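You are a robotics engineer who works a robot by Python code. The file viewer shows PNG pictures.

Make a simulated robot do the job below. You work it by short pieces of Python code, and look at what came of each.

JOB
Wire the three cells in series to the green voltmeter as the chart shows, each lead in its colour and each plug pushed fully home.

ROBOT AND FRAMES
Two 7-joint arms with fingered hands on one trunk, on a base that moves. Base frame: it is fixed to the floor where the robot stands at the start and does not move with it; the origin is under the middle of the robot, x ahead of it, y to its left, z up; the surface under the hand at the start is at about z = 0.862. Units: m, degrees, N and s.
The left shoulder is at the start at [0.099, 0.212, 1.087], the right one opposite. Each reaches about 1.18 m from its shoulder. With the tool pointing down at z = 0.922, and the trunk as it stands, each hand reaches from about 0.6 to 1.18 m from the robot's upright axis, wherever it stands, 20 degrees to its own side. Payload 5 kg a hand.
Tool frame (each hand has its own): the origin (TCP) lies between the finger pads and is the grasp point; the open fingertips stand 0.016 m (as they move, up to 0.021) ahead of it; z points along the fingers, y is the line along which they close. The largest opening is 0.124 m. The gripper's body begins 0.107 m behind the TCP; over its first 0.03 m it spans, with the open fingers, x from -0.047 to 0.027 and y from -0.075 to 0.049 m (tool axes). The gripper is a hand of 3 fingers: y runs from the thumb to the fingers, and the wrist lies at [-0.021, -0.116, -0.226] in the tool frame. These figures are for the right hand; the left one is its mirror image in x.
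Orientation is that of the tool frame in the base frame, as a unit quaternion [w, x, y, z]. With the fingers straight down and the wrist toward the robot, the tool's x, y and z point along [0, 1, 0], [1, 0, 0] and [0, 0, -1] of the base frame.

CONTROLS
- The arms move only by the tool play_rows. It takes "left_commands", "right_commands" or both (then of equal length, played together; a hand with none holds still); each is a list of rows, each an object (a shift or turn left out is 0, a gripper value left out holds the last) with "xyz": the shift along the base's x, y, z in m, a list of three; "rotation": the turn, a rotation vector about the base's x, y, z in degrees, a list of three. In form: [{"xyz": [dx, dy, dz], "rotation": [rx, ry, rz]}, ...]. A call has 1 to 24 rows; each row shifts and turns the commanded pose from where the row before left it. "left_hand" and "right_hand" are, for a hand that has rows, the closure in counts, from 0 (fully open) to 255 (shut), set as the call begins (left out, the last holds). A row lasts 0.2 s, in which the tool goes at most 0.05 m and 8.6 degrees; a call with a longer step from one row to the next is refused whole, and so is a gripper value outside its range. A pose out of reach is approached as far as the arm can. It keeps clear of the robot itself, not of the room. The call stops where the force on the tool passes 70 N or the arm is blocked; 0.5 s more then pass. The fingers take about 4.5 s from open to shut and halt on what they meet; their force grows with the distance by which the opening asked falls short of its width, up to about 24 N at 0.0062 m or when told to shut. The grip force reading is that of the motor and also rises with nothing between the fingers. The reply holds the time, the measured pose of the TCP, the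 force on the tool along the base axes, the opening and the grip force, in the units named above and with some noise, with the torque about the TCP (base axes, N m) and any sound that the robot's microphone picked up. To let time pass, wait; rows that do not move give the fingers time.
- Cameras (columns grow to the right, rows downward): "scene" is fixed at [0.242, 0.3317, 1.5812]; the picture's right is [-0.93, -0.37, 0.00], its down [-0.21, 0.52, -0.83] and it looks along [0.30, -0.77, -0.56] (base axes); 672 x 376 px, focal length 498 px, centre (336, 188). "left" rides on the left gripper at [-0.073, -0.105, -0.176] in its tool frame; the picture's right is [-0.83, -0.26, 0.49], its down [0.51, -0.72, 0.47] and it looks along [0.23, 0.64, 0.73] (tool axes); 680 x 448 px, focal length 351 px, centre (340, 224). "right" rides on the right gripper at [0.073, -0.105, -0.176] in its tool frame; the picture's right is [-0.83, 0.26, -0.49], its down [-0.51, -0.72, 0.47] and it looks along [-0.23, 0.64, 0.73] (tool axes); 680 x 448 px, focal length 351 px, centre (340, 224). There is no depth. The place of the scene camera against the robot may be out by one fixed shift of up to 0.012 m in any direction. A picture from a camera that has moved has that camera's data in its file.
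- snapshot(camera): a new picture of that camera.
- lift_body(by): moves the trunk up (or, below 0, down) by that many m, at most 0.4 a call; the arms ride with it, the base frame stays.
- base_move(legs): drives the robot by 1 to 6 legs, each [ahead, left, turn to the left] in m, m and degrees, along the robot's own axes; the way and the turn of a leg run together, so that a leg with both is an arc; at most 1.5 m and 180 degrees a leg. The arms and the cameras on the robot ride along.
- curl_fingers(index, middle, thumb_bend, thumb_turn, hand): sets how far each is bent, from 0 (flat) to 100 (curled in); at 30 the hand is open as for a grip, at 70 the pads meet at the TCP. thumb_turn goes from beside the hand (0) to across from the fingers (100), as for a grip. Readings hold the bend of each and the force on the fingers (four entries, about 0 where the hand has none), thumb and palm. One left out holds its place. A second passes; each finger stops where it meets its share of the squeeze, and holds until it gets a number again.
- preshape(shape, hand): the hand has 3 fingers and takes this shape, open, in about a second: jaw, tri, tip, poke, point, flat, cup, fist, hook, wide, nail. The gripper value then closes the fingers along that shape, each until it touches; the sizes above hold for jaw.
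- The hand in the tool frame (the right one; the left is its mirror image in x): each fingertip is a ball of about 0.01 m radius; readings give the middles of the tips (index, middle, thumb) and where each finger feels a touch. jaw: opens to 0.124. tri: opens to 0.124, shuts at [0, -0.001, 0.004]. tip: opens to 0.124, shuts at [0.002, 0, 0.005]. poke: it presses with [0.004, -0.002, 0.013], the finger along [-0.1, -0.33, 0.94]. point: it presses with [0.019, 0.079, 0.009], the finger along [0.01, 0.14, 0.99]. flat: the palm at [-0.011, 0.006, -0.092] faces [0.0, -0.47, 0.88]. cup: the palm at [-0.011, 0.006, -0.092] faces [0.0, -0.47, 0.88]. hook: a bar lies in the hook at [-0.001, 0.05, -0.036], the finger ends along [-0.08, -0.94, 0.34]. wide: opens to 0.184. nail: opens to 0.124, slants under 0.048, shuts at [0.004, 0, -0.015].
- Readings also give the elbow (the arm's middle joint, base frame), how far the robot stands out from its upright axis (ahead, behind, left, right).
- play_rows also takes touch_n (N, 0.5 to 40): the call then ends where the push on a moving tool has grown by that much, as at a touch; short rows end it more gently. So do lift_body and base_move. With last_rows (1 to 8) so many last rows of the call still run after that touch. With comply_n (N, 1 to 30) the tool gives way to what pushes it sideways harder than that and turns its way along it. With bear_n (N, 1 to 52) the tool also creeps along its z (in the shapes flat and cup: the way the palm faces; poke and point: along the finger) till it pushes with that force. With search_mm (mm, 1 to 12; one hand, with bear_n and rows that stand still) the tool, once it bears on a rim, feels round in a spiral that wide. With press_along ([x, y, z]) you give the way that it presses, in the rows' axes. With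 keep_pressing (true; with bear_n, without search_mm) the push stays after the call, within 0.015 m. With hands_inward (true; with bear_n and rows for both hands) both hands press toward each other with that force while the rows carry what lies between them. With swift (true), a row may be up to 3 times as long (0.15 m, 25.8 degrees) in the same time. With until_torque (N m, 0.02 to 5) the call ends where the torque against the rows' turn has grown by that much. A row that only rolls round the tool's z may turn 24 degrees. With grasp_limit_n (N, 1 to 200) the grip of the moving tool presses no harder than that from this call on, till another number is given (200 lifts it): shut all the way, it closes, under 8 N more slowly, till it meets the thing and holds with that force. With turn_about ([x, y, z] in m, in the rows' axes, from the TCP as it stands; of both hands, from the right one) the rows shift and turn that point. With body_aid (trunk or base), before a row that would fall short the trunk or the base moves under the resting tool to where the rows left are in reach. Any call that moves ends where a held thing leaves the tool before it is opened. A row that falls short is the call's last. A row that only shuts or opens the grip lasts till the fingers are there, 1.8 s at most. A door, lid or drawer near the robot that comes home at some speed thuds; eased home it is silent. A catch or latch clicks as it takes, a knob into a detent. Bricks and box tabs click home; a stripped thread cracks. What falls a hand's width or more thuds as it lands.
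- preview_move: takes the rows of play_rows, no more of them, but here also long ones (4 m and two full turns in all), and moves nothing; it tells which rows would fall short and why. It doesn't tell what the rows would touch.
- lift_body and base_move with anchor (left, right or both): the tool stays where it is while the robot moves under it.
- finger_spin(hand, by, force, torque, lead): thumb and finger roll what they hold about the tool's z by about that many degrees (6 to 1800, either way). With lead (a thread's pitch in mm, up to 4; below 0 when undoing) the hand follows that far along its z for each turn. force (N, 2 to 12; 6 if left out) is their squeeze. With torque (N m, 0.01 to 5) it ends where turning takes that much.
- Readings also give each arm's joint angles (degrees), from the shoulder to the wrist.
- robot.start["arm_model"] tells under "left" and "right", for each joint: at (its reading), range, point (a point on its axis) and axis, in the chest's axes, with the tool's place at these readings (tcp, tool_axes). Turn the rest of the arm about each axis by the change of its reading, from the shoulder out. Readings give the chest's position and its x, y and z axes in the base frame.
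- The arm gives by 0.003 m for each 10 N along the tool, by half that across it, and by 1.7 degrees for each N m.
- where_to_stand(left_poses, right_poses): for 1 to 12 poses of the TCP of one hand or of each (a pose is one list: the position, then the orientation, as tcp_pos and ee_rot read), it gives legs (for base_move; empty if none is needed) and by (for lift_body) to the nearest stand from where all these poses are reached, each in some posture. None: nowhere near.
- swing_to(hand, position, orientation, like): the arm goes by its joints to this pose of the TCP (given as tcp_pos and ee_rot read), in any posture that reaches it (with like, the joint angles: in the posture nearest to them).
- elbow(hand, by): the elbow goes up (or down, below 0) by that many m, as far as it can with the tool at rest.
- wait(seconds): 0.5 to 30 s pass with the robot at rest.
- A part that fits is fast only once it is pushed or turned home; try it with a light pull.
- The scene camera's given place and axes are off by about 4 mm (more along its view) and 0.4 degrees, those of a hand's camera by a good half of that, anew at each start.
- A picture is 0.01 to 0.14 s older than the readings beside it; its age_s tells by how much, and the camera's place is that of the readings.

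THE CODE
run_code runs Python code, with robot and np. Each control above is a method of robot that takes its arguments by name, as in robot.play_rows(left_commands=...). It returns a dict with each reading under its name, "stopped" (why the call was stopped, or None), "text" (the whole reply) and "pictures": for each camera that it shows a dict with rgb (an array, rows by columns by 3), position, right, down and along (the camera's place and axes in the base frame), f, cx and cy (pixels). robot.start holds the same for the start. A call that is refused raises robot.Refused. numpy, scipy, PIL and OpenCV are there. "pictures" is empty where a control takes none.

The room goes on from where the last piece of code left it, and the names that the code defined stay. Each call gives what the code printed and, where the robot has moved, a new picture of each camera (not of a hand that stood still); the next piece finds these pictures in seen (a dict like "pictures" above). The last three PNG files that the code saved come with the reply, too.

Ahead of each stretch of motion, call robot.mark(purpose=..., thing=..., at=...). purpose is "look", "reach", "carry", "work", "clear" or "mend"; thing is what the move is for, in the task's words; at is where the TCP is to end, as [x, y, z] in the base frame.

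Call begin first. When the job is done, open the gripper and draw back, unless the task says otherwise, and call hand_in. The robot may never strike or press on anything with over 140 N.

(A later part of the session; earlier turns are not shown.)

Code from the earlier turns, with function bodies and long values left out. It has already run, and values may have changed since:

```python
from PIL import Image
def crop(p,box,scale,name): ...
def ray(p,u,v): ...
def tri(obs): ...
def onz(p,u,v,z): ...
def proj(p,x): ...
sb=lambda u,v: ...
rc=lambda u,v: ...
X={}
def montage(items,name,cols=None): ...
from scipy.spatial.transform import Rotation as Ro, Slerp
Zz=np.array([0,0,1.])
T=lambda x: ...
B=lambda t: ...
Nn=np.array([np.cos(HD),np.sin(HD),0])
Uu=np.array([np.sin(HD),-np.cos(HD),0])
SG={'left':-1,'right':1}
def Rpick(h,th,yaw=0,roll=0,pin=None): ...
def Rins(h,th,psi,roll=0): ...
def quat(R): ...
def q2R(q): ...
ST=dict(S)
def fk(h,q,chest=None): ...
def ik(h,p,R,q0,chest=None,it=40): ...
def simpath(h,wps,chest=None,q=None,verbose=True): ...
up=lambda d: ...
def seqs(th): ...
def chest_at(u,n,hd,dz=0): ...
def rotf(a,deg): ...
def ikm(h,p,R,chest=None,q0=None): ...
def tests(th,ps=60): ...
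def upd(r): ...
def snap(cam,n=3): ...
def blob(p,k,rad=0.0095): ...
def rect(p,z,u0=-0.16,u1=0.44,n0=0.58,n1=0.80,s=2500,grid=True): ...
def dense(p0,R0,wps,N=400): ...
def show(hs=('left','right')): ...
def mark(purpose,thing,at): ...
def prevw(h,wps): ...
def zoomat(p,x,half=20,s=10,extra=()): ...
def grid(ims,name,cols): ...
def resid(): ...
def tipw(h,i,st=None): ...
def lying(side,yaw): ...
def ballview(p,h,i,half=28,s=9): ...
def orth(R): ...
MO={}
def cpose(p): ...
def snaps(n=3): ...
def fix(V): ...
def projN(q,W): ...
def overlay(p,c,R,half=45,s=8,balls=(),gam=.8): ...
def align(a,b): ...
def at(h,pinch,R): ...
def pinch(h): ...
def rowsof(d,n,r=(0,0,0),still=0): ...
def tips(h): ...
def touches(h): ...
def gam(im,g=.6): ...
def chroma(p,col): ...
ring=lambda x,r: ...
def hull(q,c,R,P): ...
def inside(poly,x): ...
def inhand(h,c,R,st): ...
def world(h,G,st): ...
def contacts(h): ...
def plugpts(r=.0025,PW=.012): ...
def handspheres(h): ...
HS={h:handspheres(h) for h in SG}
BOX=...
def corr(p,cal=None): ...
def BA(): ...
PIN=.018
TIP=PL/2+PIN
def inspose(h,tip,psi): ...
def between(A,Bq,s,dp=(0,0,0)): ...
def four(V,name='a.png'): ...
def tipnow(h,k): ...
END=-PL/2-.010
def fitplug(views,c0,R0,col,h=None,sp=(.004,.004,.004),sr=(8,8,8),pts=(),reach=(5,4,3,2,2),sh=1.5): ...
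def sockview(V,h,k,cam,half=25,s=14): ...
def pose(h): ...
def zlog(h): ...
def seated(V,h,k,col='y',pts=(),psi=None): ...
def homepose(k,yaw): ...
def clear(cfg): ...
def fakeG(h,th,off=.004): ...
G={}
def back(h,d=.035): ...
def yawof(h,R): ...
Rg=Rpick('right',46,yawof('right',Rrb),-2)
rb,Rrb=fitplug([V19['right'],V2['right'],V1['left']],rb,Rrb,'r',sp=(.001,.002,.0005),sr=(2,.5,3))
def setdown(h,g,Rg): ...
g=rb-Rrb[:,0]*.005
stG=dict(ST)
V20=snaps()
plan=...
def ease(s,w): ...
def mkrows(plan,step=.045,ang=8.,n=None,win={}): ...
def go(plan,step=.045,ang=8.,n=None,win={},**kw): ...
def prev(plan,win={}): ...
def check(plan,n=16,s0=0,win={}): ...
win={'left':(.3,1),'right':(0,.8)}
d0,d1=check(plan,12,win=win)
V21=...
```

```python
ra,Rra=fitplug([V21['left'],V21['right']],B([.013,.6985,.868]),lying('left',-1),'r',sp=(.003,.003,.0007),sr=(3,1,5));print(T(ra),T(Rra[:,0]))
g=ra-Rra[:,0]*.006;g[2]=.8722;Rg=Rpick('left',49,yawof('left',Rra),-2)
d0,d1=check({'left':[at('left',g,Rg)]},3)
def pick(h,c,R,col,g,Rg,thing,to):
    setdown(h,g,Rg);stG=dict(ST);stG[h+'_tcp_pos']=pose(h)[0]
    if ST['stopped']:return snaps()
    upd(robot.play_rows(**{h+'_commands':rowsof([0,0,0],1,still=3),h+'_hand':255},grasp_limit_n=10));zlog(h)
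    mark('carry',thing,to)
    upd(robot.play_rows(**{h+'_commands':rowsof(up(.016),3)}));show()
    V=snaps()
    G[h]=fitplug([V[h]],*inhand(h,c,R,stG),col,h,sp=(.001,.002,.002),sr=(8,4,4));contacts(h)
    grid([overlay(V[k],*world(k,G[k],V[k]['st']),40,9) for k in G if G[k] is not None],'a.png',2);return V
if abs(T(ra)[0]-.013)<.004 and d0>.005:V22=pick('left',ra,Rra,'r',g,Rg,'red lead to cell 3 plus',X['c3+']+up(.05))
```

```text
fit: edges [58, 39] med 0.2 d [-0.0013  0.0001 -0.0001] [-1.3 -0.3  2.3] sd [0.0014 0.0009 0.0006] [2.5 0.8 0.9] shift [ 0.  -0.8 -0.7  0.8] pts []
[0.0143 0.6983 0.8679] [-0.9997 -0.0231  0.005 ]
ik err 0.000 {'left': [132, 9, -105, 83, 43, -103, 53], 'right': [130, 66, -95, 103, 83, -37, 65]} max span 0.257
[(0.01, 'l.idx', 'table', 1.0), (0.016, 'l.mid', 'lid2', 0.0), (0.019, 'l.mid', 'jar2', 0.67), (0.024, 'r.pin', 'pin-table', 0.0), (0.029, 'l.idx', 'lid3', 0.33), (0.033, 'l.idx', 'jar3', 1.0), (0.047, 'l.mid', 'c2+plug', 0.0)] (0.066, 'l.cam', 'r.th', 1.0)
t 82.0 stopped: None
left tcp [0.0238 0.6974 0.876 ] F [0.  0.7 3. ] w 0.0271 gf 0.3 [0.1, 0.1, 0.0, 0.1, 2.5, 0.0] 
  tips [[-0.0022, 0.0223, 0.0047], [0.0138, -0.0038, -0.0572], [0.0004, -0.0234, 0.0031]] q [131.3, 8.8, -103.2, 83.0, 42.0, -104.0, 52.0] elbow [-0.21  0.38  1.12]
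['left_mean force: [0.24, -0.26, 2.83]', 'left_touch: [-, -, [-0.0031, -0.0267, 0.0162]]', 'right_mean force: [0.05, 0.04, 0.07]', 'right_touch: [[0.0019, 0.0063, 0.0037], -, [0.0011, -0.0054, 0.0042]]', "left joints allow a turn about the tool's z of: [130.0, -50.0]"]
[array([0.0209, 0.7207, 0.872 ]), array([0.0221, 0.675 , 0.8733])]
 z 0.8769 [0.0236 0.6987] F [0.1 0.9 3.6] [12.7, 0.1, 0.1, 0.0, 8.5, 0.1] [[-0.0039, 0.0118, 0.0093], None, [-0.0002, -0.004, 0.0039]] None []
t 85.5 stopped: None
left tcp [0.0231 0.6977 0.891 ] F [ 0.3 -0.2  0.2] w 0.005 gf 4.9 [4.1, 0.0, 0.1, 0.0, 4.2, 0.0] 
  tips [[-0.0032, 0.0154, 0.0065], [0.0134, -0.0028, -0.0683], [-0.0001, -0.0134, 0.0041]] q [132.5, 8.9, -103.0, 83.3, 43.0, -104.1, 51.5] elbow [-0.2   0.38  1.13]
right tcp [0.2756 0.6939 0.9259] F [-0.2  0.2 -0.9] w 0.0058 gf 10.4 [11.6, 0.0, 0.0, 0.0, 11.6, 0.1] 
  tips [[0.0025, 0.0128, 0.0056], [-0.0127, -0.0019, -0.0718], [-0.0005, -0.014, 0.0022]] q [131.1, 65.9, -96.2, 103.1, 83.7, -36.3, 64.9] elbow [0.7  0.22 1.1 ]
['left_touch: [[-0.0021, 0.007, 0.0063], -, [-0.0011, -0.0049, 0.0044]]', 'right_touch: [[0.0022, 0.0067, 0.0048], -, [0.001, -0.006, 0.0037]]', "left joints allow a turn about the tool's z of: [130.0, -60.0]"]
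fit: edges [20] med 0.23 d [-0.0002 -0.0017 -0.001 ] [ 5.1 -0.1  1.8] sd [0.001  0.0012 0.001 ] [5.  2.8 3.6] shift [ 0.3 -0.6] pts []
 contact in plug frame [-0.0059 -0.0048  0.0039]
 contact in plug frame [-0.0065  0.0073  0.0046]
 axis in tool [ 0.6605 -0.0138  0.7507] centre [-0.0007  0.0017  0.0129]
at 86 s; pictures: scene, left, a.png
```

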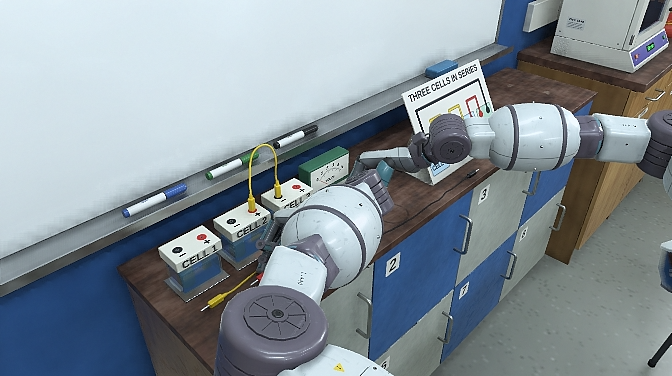

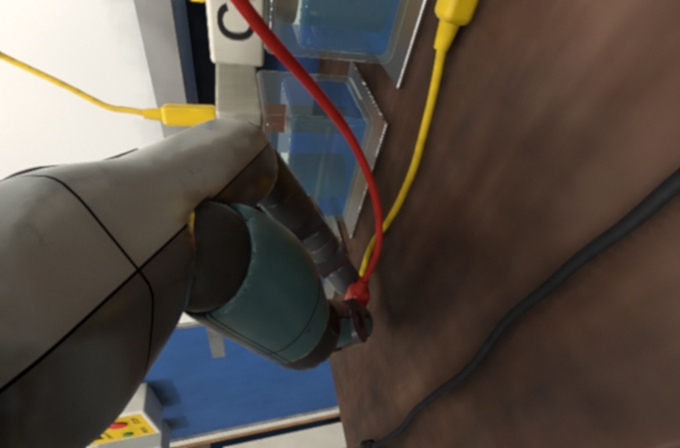

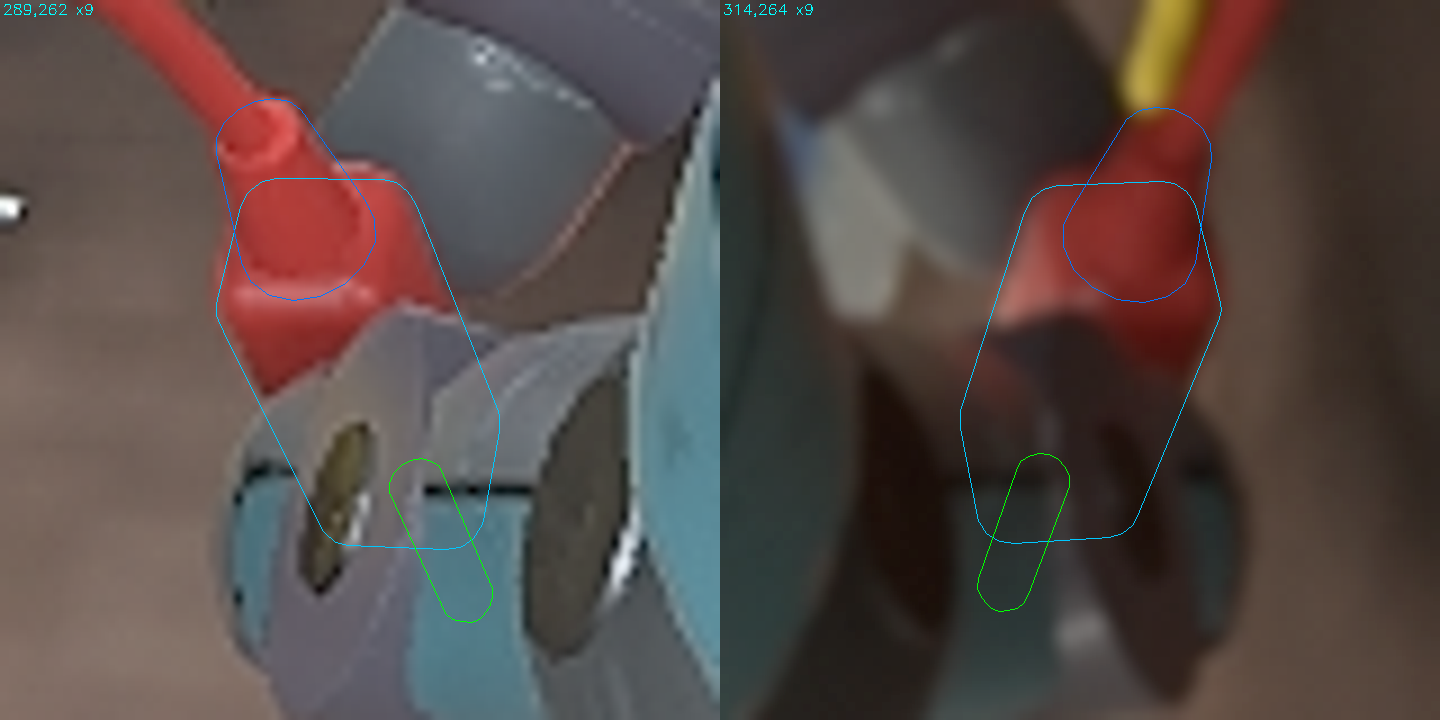

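```python
def camat(h,p,R):
    o,M=MO[h];C=R@M;return dict(cam=h,position=p+R@o,right=C[:,0],down=C[:,1],along=C[:,2],f=350.7,cx=340,cy=224)
def vis(P):
    for h in SG:
        if G.get(h) is None:continue
        o='left' if h=='right' else 'right';cam=camat(o,*P[o]);p,R=P[h];out=[]
        for xx in(TIP,END):
            t=p+R@(G[h][0]+G[h][1][:,0]*xx);d=cam['position']-t;L=np.linalg.norm(d);d/=L;m=[]
            for k in SG:
                S_=P[k][0]+HS[k][0]@P[k][1].T-t;l=np.clip(S_@d,0,L);dd=np.linalg.norm(S_-l[:,None]*d,axis=1)-HS[k][1]
                if k==o:dd[-3:]=1
                m.append(dd.min())
            out.append((proj(cam,t).round().tolist(),round(L,2),round(float(min(m)),3)))
        print('  ',h,out)
def trial(P):
    cfg={h:P[h]+(ikm(h,*P[h])[0],) for h in SG};r=sorted(clear(cfg));print(r[:3],[x for x in r if x[2].startswith('r.')]);vis(P)
trial({'left':inspose('left',B([.165,.725,.965]),20),'right':inspose('right',B([.29,.72,.945]),5)})
for tip,ps in(((.32,.75,.96),5),((.34,.77,.95),10),((.35,.76,.94),15)):
    trial({'left':inspose('left',X['c3+']+up(.003),68),'right':inspose('right',B(tip),ps)})
```

```text
[(0.045, 'l.idx', 'lid3'), (0.049, 'l.idx', 'c3-cord'), (0.049, 'l.mid', 'c2+cord')] [(0.108, 'l.th', 'r.th')]
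   left [([182.0, 298.0], np.float64(0.3), 0.018), ([135.0, 249.0], np.float64(0.27), 0.018)]
   right [([496.0, 372.0], np.float64(0.31), 0.015), ([540.0, 335.0], np.float64(0.27), 0.019)]
[(0.005, 'l.idx', 'c3-cord'), (0.019, 'l.idx', 'c3-plug'), (0.029, 'l.th', 'lid3')] [(0.073, 'l.wrist', 'r.cam')]
   left [([227.0, 260.0], np.float64(0.33), 0.003), ([194.0, 214.0], np.float64(0.3), 0.012)]
   right [([398.0, 597.0], np.float64(0.23), 0.009), ([448.0, 603.0], np.float64(0.18), 0.019)]
[(0.005, 'l.idx', 'c3-cord'), (0.019, 'l.idx', 'c3-plug'), (0.019, 'r.wrist', 'chart')] [(0.084, 'l.wrist', 'r.cam')]
   left [([183.0, 283.0], np.float64(0.33), 0.004), ([141.0, 236.0], np.float64(0.29), 0.013)]
   right [([450.0, 607.0], np.float64(0.25), 0.007), ([514.0, 616.0], np.float64(0.2), 0.019)]
[(0.005, 'l.idx', 'c3-cord'), (0.019, 'l.idx', 'c3-plug'), (0.029, 'l.th', 'lid3')] [(0.079, 'l.wrist', 'r.cam')]
   left [([161.0, 280.0], np.float64(0.33), 0.006), ([114.0, 232.0], np.float64(0.3), 0.01)]
   right [([444.0, 650.0], np.float64(0.26), 0.008), ([508.0, 675.0], np.float64(0.21), 0.019)]
at 86 s; pictures: none, as the robot has not moved
```

```python
eL=inspose('left',B([.17,.73,.968]),20);eR=inspose('right',B([.29,.72,.945]),5)
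plan={'left':[between(pose('left'),eL,.5,(-.015,-.015,.015)),eL],'right':[eR]}
d0,d1=check(plan,12)
if prev(plan) and d0>.01 and d1>.025:
    go(plan,step=.035,ang=8,grasp_limit_n=200)
    V23=snaps();four(V23)
```

```text
ik err 0.000 {'left': [117, 23, -69, 96, 46, -69, 100], 'right': [130, 66, -90, 99, 92, -39, 58]} max span 0.255
[(0.015, 'l.mid', 'lid2', 0.0), (0.019, 'l.mid', 'jar2', 0.0), (0.02, 'l.pin', 'pin-table', 0.0), (0.024, 'r.pin', 'pin-table', 0.0), (0.025, 'l.idx', 'table', 0.0), (0.028, 'l.idx', 'lid3', 0.0), (0.034, 'l.idx', 'jar3', 0.0)] (0.066, 'l.cam', 'r.th', 0.0)
every row is in reach
t 89.3 stopped: None
left tcp [0.1624 0.7242 1.0108] F [ 1.2 -0.3  0.1] w 0.0047 gf 11.0 [10.6, 0.1, 0.1, 0.1, 10.6, 0.1] 
  tips [[-0.0029, 0.0144, 0.006], [0.0126, -0.0032, -0.0714], [0.0003, -0.0131, 0.0028]] q [115.9, 22.5, -66.8, 95.9, 45.5, -70.0, 98.7] elbow [-0.32  0.35  1.02]
right tcp [0.2979 0.7185 0.9865] F [ 0.4 -0.1  0.3] w 0.0058 gf 10.9 [11.6, 0.1, 0.0, 0.1, 11.6, 0.0] 
  tips [[0.0025, 0.0128, 0.0056], [-0.0127, -0.0019, -0.0718], [-0.0005, -0.014, 0.0022]] q [131.9, 66.2, -92.0, 98.5, 92.3, -37.6, 58.5] elbow [0.7  0.22 1.11]
['left_touch: [[-0.0017, 0.0065, 0.0047], -, [-0.0015, -0.0051, 0.0047]]', 'right_touch: [[0.0019, 0.006, 0.0048], -, [0.0004, -0.0059, 0.0035]]', "left joints allow a turn about the tool's z of: [60.0, -110.0]", "right joints allow a turn about the tool's z of: [160.0, -190.0]"]
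left 16 rows; off [-0.0001 -0.0003  0.0005] [-0.   0.3  0.1]
right 16 rows; off [-0.0009  0.0006  0.0008] [ 0.1  0.2 -0.1]
at 89 s; pictures: scene, right, left, a.png
```

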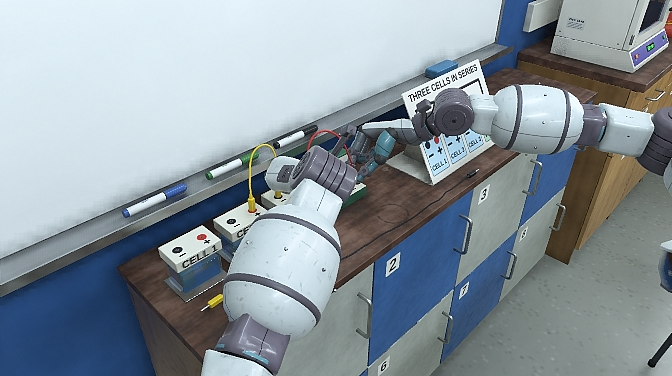

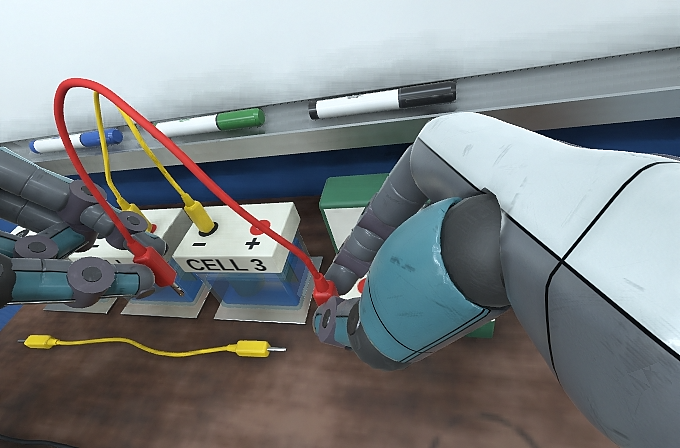

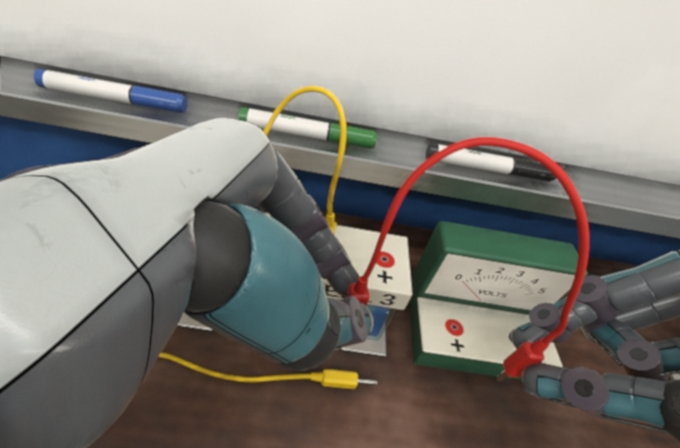

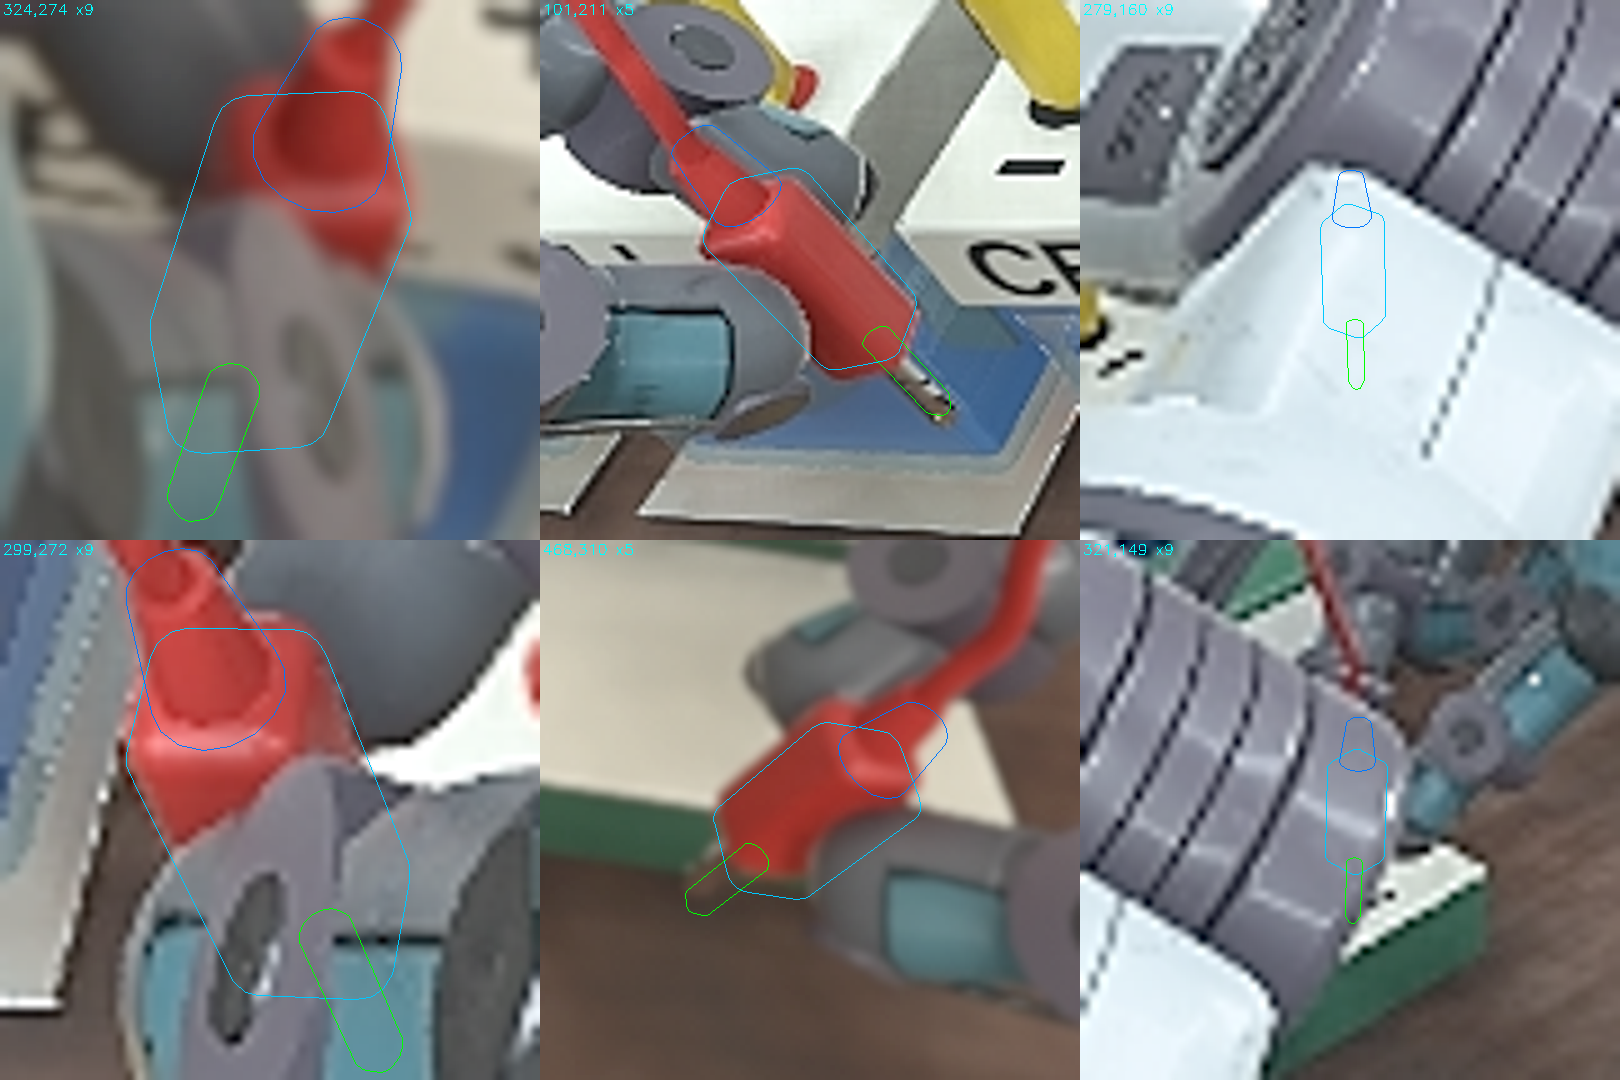

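```python
b=blob(V23['left'],'m+');print(b,b-proj(corr(V23['left']),X['m+']),proj(corr(V23['left']),X['y1b tip']),proj(corr(V23['right']),X['y1b tip']),proj(corr(V23['right']),X['c3 foot2']))
for h in SG:print(T(cpose(V23[h])[0]-ST[h+'_tcp_pos']))
V23['right']['occ']=[[(120,264),(142,263),(152,270),(156,280),(150,295),(120,295)]]
V23['left']['occ']=[[(520,380),(523,368),(532,363),(560,365),(560,395),(520,395)]]
G['left']=fitplug([V23['left'],V23['right']],*G['left'],'r','left',sp=(.001,.001,.001),sr=(8,4,4),pts=[(V23['right'],TIP,101+(947-540)/5,211+417/5),(V23['right'],END,101+(695-540)/5,211+160/5)]);contacts('left')
G['right']=fitplug([V23['left'],V23['right']],*G['right'],'r','right',sp=(.001,.001,.001),sr=(8,4,4),sh=2.5,pts=[(V23['left'],TIP,468+(692-540)/5,310+(884-540)/5),(V23['right'],END,299+172/9,272+(582-540)/9)]);contacts('right')
tipnow('left','c3+');tipnow('right','m+')
eL=inspose('left',X['c3+']+up(.006),68);eR=inspose('right',B([.325,.75,.955]),5)
mL=inspose('left',X['c3+']+B([.002,-.035,.012]),62)
plan={'left':[mL,eL],'right':[eR]}
d0,d1=check(plan,12);prev(plan)
grid([zoomat(V23['left'],X['y1b tip']),zoomat(V23['right'],X['y1b tip']),zoomat(V23['left'],X['c3+']),zoomat(V23['right'],X['c3 foot2'])],'a.png',4)
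```

```text
[454.4864 327.5466] [ 0.8926 -1.8072] [376.2714 384.1454] [286.1671 349.0891] [304.4204 323.3568]
[-0.0008  0.0012 -0.0003]
[-0.0003  0.0002 -0.002 ]
fit: edges [21, 54] med 0.21 d [ 0.0001  0.0002 -0.0001] [ 6.1  1.2 -0.4] sd [0.0007 0.0007 0.0006] [3.6 0.7 0.7] shift [ 0.7 -1.2 -0.3  1.9] pts [ 0.   0.3 -0.1  0.1]
 contact in plug frame [-0.007  -0.0038  0.0056]
 contact in plug frame [-0.0068  0.0075  0.0033]
 axis in tool [ 0.6446 -0.0102  0.7644] centre [-0.0008  0.0015  0.013 ]
fit: edges [46, 25] med 0.24 d [-0.0002  0.0009 -0.0001] [-4.3  0.1 -0.2] sd [0.0008 0.0008 0.0008] [3.5 0.7 0.6] shift [ 0.8 -2.6 -0.6  0.1] pts [0.5 0.7 0.  0.2]
 contact in plug frame [-0.0045  0.0031  0.0049]
 contact in plug frame [-0.0043 -0.0089  0.0048]
 axis in tool [-0.6939 -0.0088  0.72  ] centre [0.0019 0.002  0.011 ]
left tip - socket [-0.0298 -0.0779  0.0113] axis [ 0.0137  0.0099 -0.9999]
right tip - socket [ 0.0006 -0.072   0.0556] axis [-0.0036 -0.002  -1.    ]
ik err 0.000 {'left': [121, -1, -73, 72, 26, -101, 134], 'right': [129, 65, -87, 92, 98, -40, 49]} max span 0.145
[(0.004, 'l.idx', 'c3-cord', 1.0), (0.004, 'l.pin', 'pin-lid3', 1.0), (0.021, 'l.idx', 'c3-plug', 1.0), (0.023, 'l.pin', 'pin-jar3', 1.0), (0.026, 'r.wrist', 'chart', 1.0), (0.033, 'l.th', 'lid3', 1.0), (0.046, 'l.th', 'dial', 1.0)] (0.075, 'l.wrist', 'r.cam', 1.0)
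every row is in reach
at 89 s; pictures: scene, a.png
```

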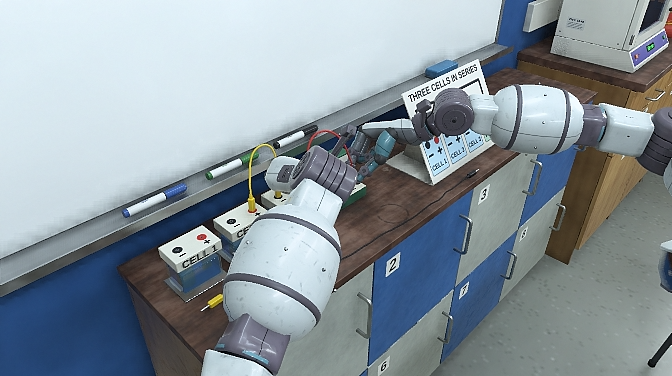

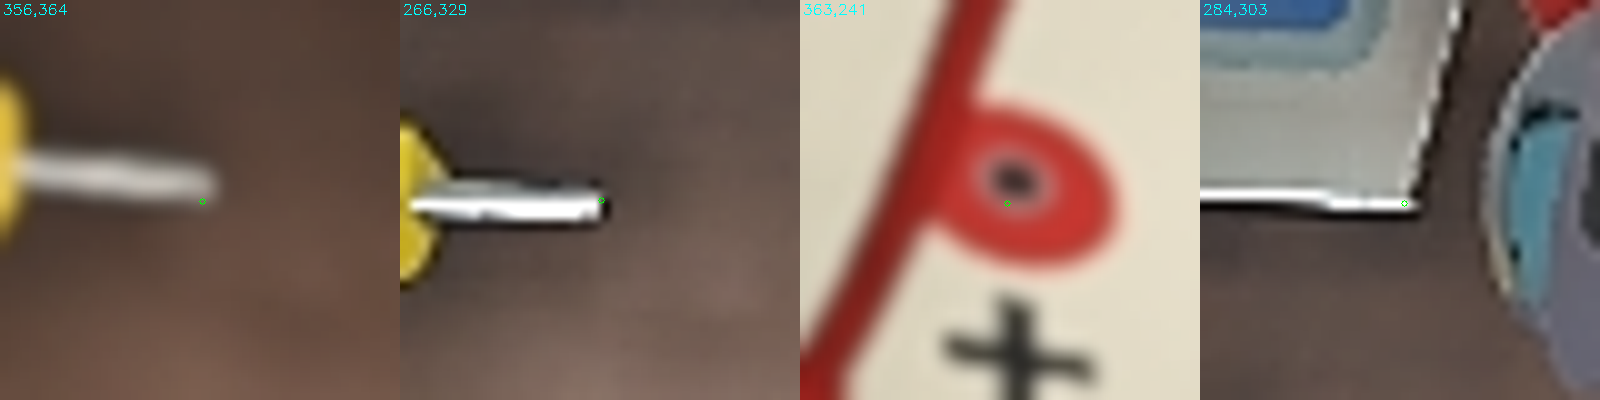

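```python
go(plan,step=.02,ang=7)
V24=snaps();tipnow('left','c3+')
grid([sockview(V24,'left','c3+','right',25,14),sockview(V24,'left','c3+','right',70,5)],'a.png',2)
```

```text
t 91.9 stopped: None
left tcp [0.1982 0.799  1.007 ] F [-0.9 -0.1 -0.3] w 0.0049 gf 10.8 [14.8, 0.0, 0.1, 0.1, 14.7, 0.0] 
  tips [[-0.0048, 0.0136, 0.0065], [0.0126, -0.0032, -0.0714], [-0.0016, -0.0123, 0.0025]] q [121.5, -0.4, -73.0, 72.1, 25.8, -101.1, 133.6] elbow [-0.12  0.39  1.06]
right tcp [0.3362 0.7478 0.9936] F [ 1.2  0.3 -0.5] w 0.0058 gf 10.2 [11.7, 0.0, 0.0, 0.0, 11.6, 0.0] 
  tips [[0.0025, 0.0128, 0.0056], [-0.0127, -0.0019, -0.0718], [-0.0005, -0.014, 0.0022]] q [130.6, 65.3, -89.4, 91.6, 98.9, -39.5, 49.0] elbow [0.7  0.22 1.1 ]
['left_touch: [[-0.0042, 0.0064, 0.0045], -, [-0.0018, -0.0049, 0.0045]]', 'right_touch: [[0.002, 0.0062, 0.0051], -, [0.0008, -0.0064, 0.0033]]', "left joints allow a turn about the tool's z of: [360.0, -70.0]", "right joints allow a turn about the tool's z of: [150.0, -140.0]"]
left 11 rows; off [-0.0004 -0.0002  0.001 ] [-0.1  0.3 -0.1]
right 11 rows; off [ 0.0012  0.0007 -0.0005] [ 0.1 -0.  -0.1]
left tip - socket [-0.0005 -0.0002  0.0071] axis [-0.0045 -0.0007 -1.    ]
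at 92 s; pictures: scene, right, left, a.png
```

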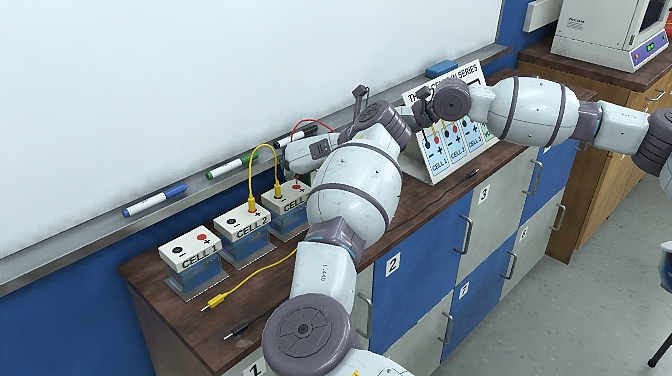

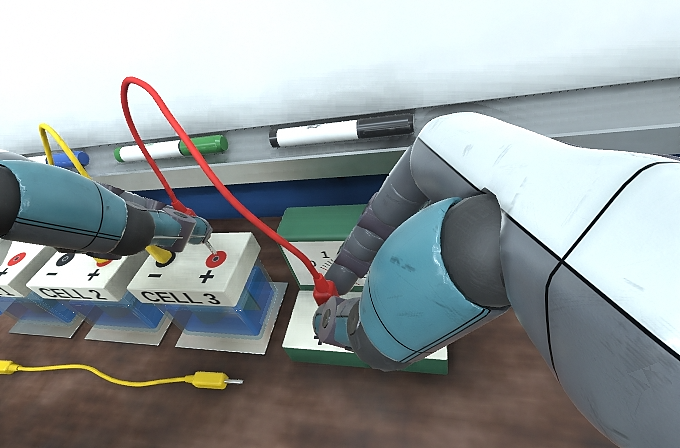

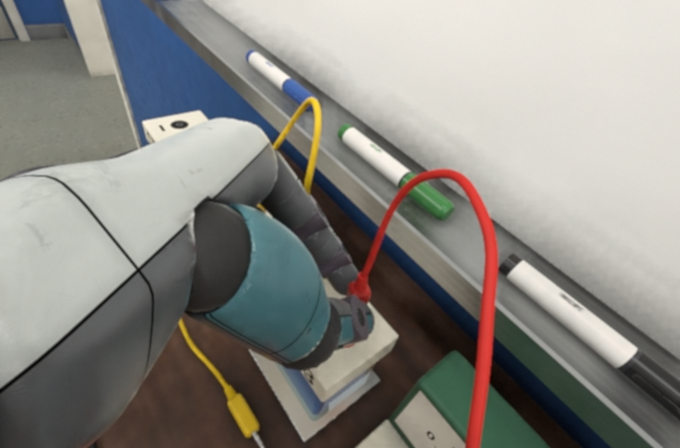

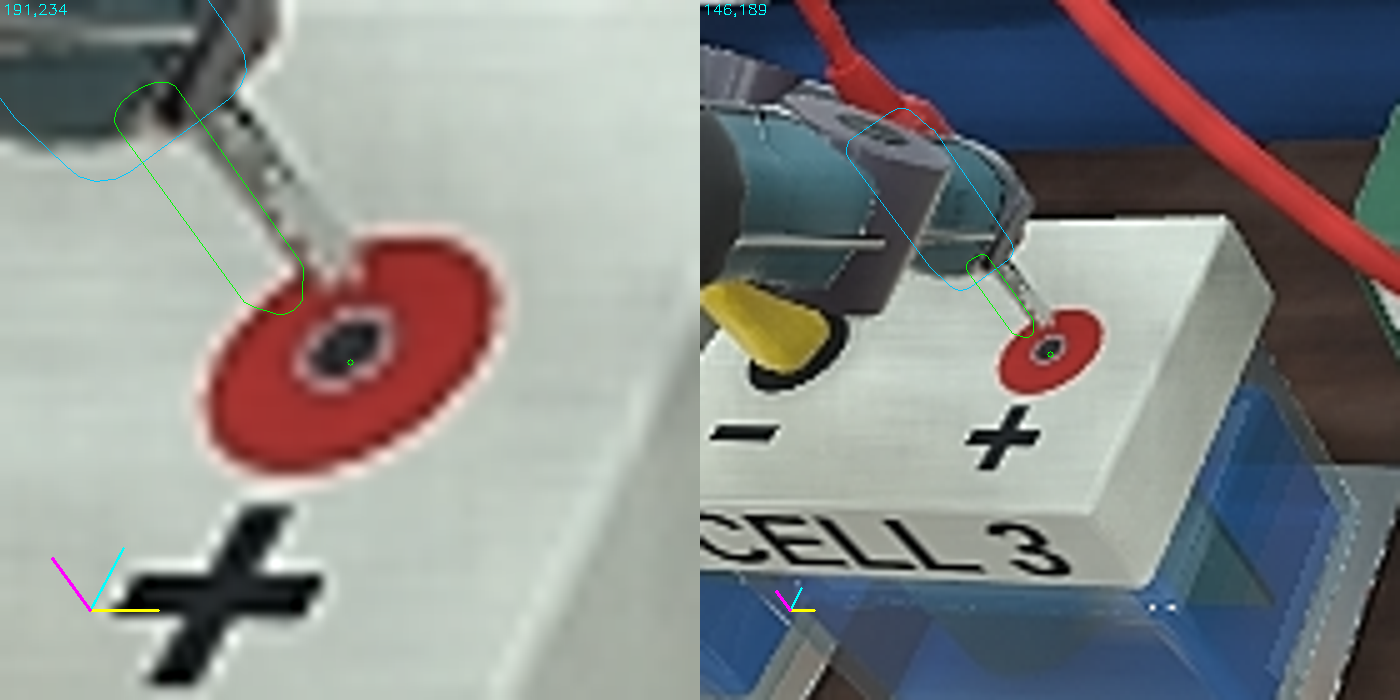

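```python
grid([sockview(V24,'left','c3+','scene',20,18),overlay(V24['left'],*world('left',G['left'],V24['left']['st']),40,9)],'a.png',2)
print(T(cpose(V24['left'])[0]-ST['left_tcp_pos']))
grid([zoomat(V24['left'],X[k]) for k in('c1-','c3 foot','c3 foot2')],'b.png',3)
```

```text
[-0.0003 -0.0009 -0.0008]
at 92 s; pictures: a.png, b.png
```

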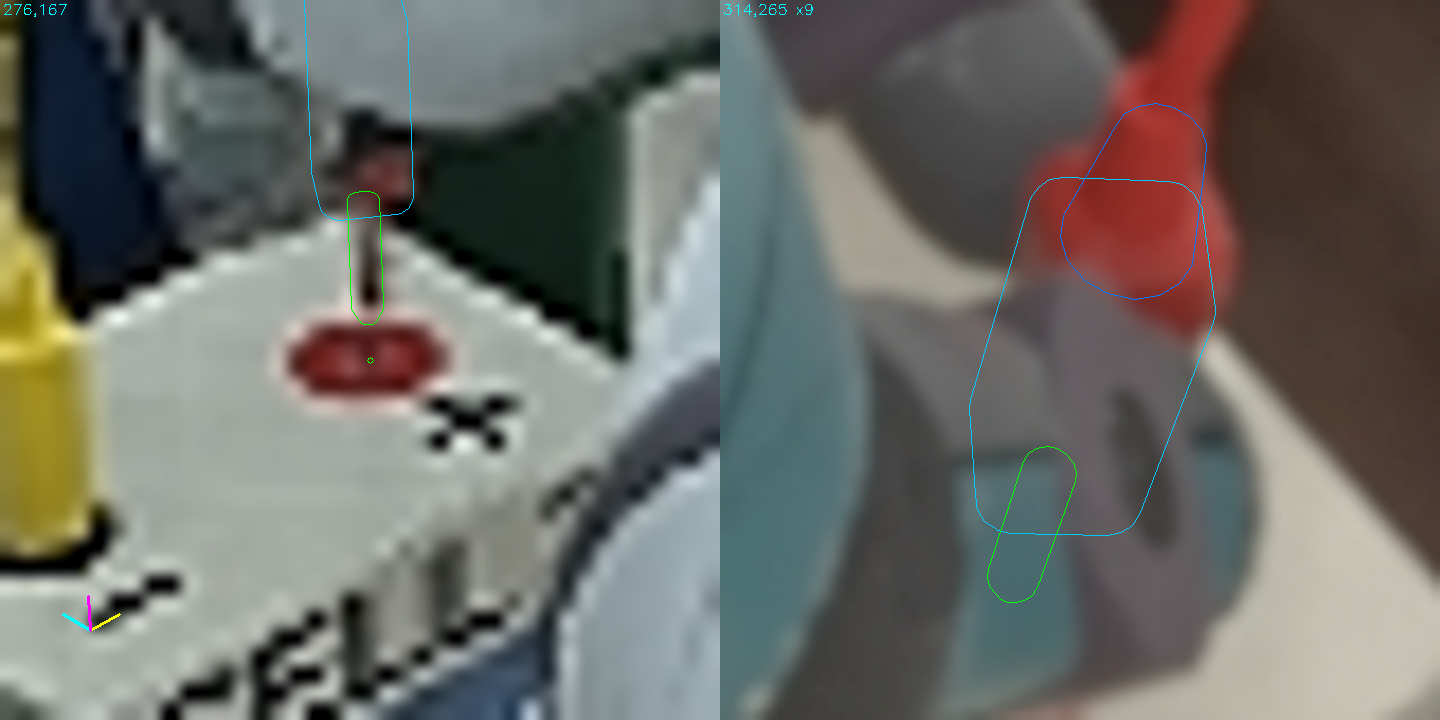

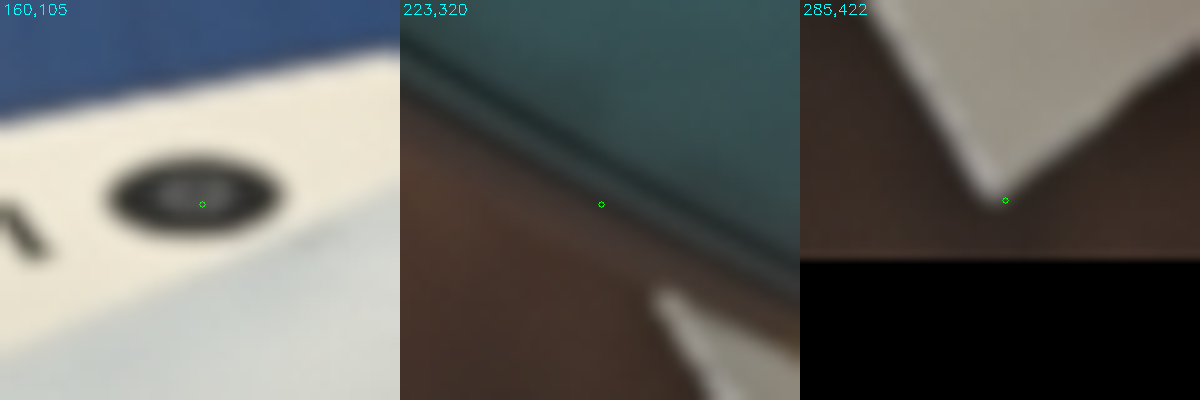

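```python
def reloff(V,k,d,zprior=None):
    A=[];b=[]
    for cam,(du,dv,s) in d.items():
        q=corr(V[cam]);J=np.array([(proj(q,X[k]+e*.005)-proj(q,X[k]))/.005 for e in(Uu,Nn,Zz)]).T;A+=list(J/s);b+=[du/s,dv/s]
    if zprior:A.append(np.array([0,0,1/zprior[1]]));b.append(zprior[0]/zprior[1])
    x=np.linalg.lstsq(np.array(A),np.array(b),rcond=None)[0];print('offset',x,(np.array(A)@x-b).round(1));return x
x=reloff(V24,'c3+',{'right':(-.2,-5.1,.4),'scene':(.3,-2.6,.3)},(.0075,.0012))
mark('work','red plug into cell 3 plus',inspose('left',X['c3+']-up(PIN),68)[0])
upd(robot.play_rows(left_commands=rowsof(B([-x[0],-x[1],-(x[2]-.0015)]),2,still=1)));zlog('left')
V25=snaps();tipnow('left','c3+')
grid([sockview(V25,'left','c3+','right',25,14),sockview(V25,'left','c3+','scene',20,18)],'a.png',2)
```

```text
offset [0.0024 0.001  0.0059] [-0.2 -0.1  0.3 -0.5 -1.4]
 z 1.0023 [0.1954 0.7978] F [0.1 0.9 3.6] [10.4, 0.0, 0.0, 0.1, 10.4, 0.1] [[-0.005, 0.0066, 0.0048], None, [-0.0017, -0.0042, 0.0042]] None []
left tip - socket [-0.0031 -0.0009  0.0028] axis [-0.004   0.0005 -1.    ]
at 93 s; pictures: scene, left, a.png
```

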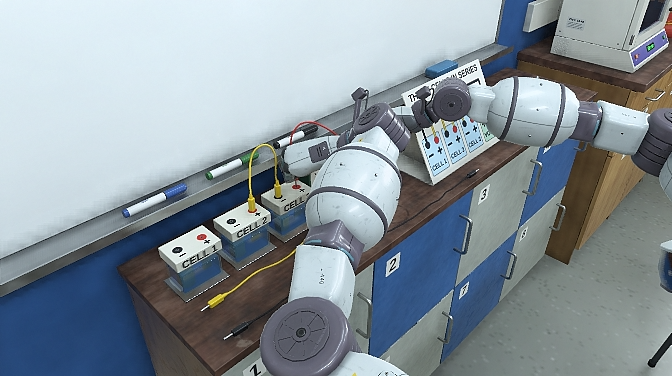

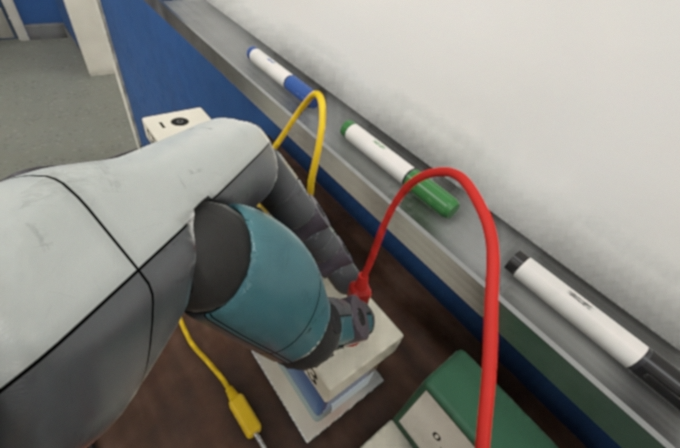

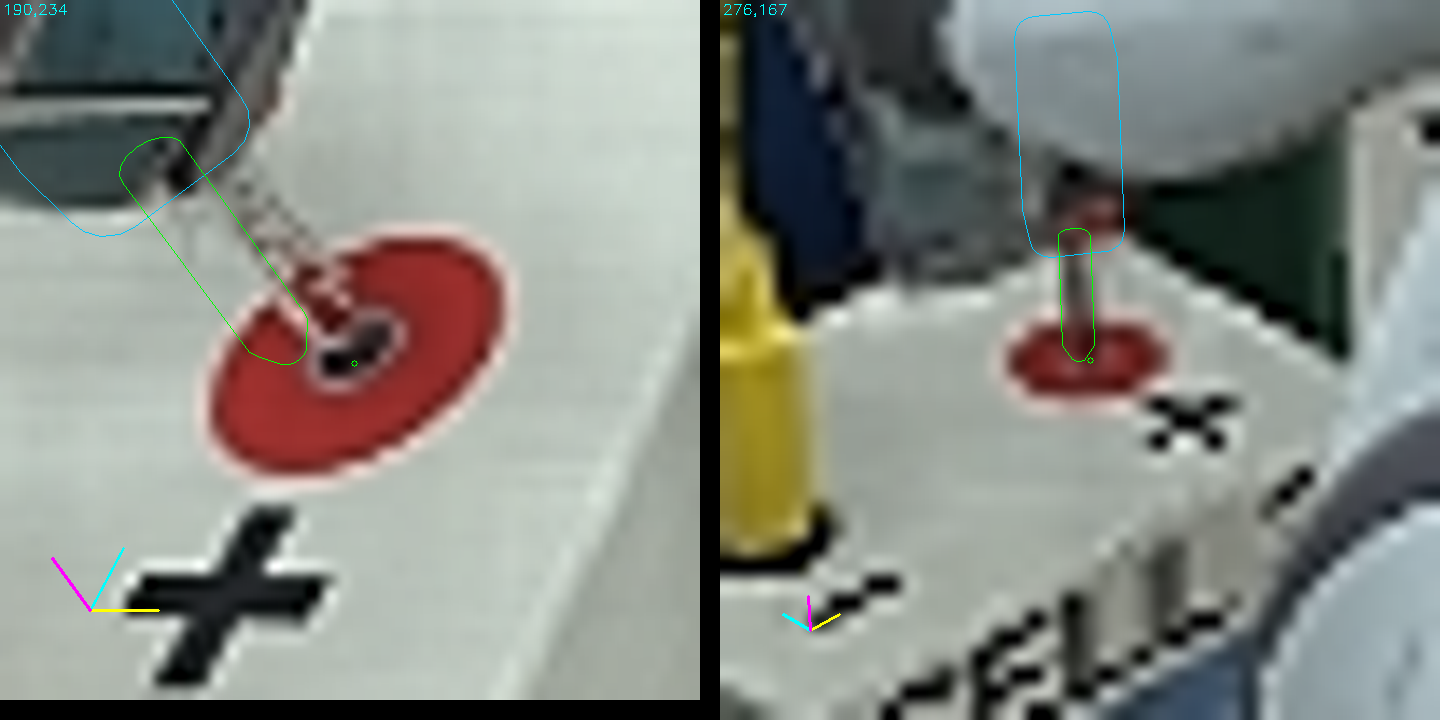

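```python
def upd(r):
    for k in [k for k in ST if 'mean force' in k or k.endswith('_touch')]:del ST[k]
    ST.update({k:v for k,v in r.items() if k!='pictures'})
    for h in SG:ST.setdefault(h+'_touch',[None]*3)
    return r
def push(h,k,d0,first=.0065,second=.024):
    upd(robot.play_rows(**{h+'_commands':rowsof(B([d0[0],d0[1],-.0005]),1)+rowsof(up(-first+.0005),2,still=2)}));zlog(h);tipnow(h,k)
    if ST[h+'_mean force'][2]<3.5:
        upd(robot.play_rows(**{h+'_commands':rowsof(up(-second),8,still=2)},touch_n=20));zlog(h);tipnow(h,k)
push('left','c3+',(0,-.0005))
V26=snaps()
grid([sockview(V26,'left','c3+','right',60,6),sockview(V26,'left','c3+','scene',40,9)],'a.png',2)
```

```text
z 0.9949 [0.1963 0.7977] F [-0.5  0.4  1.1] [11.6, 0.0, 0.0, 0.0, 11.1, 0.0] [[-0.0033, 0.0068, 0.0053], None, [-0.0007, -0.0046, 0.0039]] None []
left tip - socket [-0.0022 -0.001  -0.0047] axis [-0.0053  0.0025 -1.    ]
 z 0.9850 [0.196  0.7958] F [-0.3  0.5  3.7] [24.6, 0.1, 0.0, 0.0, 24.9, 0.1] [[-0.0033, 0.0075, 0.0054], None, [-0.0025, -0.0048, 0.0041]] stopped in row 9 (left hand): the force on the tool changed by as much as was asked; the commanded pose now lies on the row's line, as far along as the tool got []
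left tip - socket [-0.0024 -0.0022 -0.0144] axis [-0.0031  0.0179 -0.9998]
at 96 s; pictures: scene, left, a.png
```

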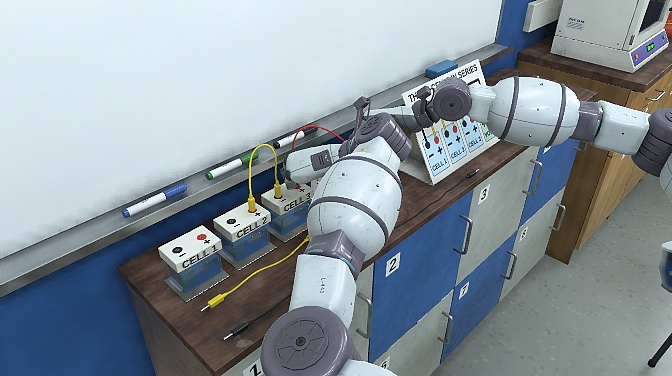

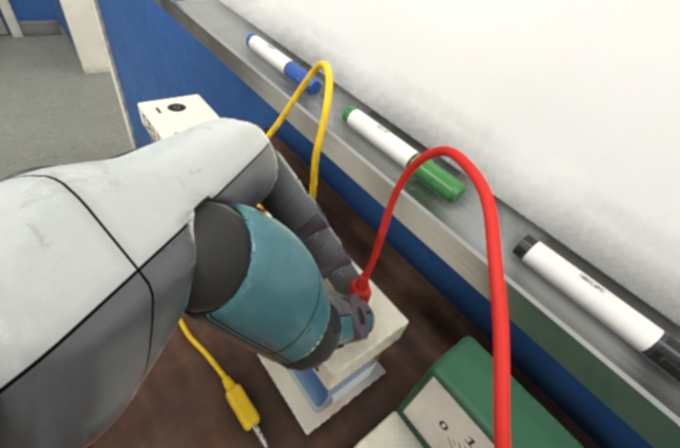

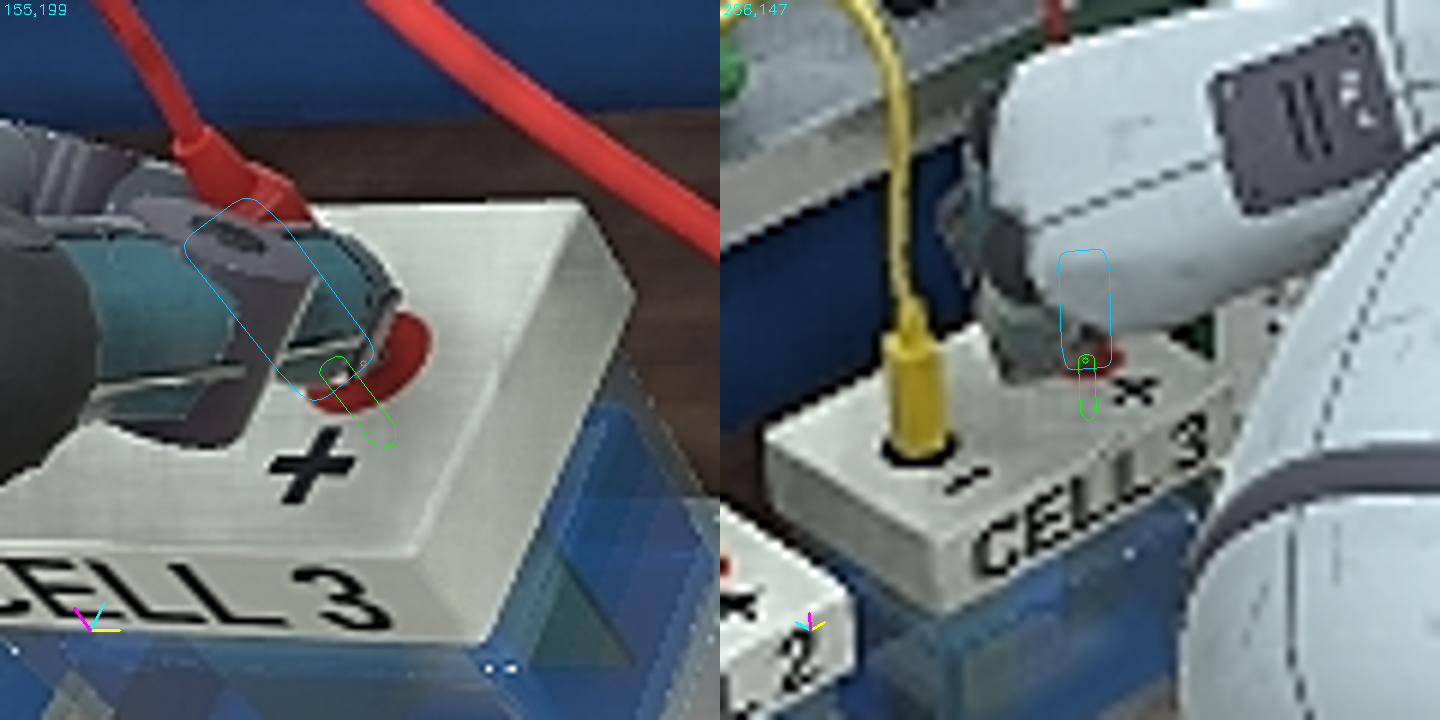

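```python
upd(robot.play_rows(left_commands=rowsof(B([0,.001,-.014]),4,still=2)));zlog('left');tipnow('left','c3+');print(ST['left_moment'])
```

```text
z 0.9789 [0.1974 0.7958] F [ 1.2  1.  17.1] [25.7, 0.0, 0.0, 0.0, 26.4, 0.0] [[-0.0039, 0.0066, 0.0049], None, [-0.0033, -0.005, 0.0033]] None ['heard: snap']
left tip - socket [-0.001  -0.0018 -0.0204] axis [-0.0012  0.0274 -0.9996]
[-0.03, -0.1, -0.02]
at 98 s; pictures: scene, left
```

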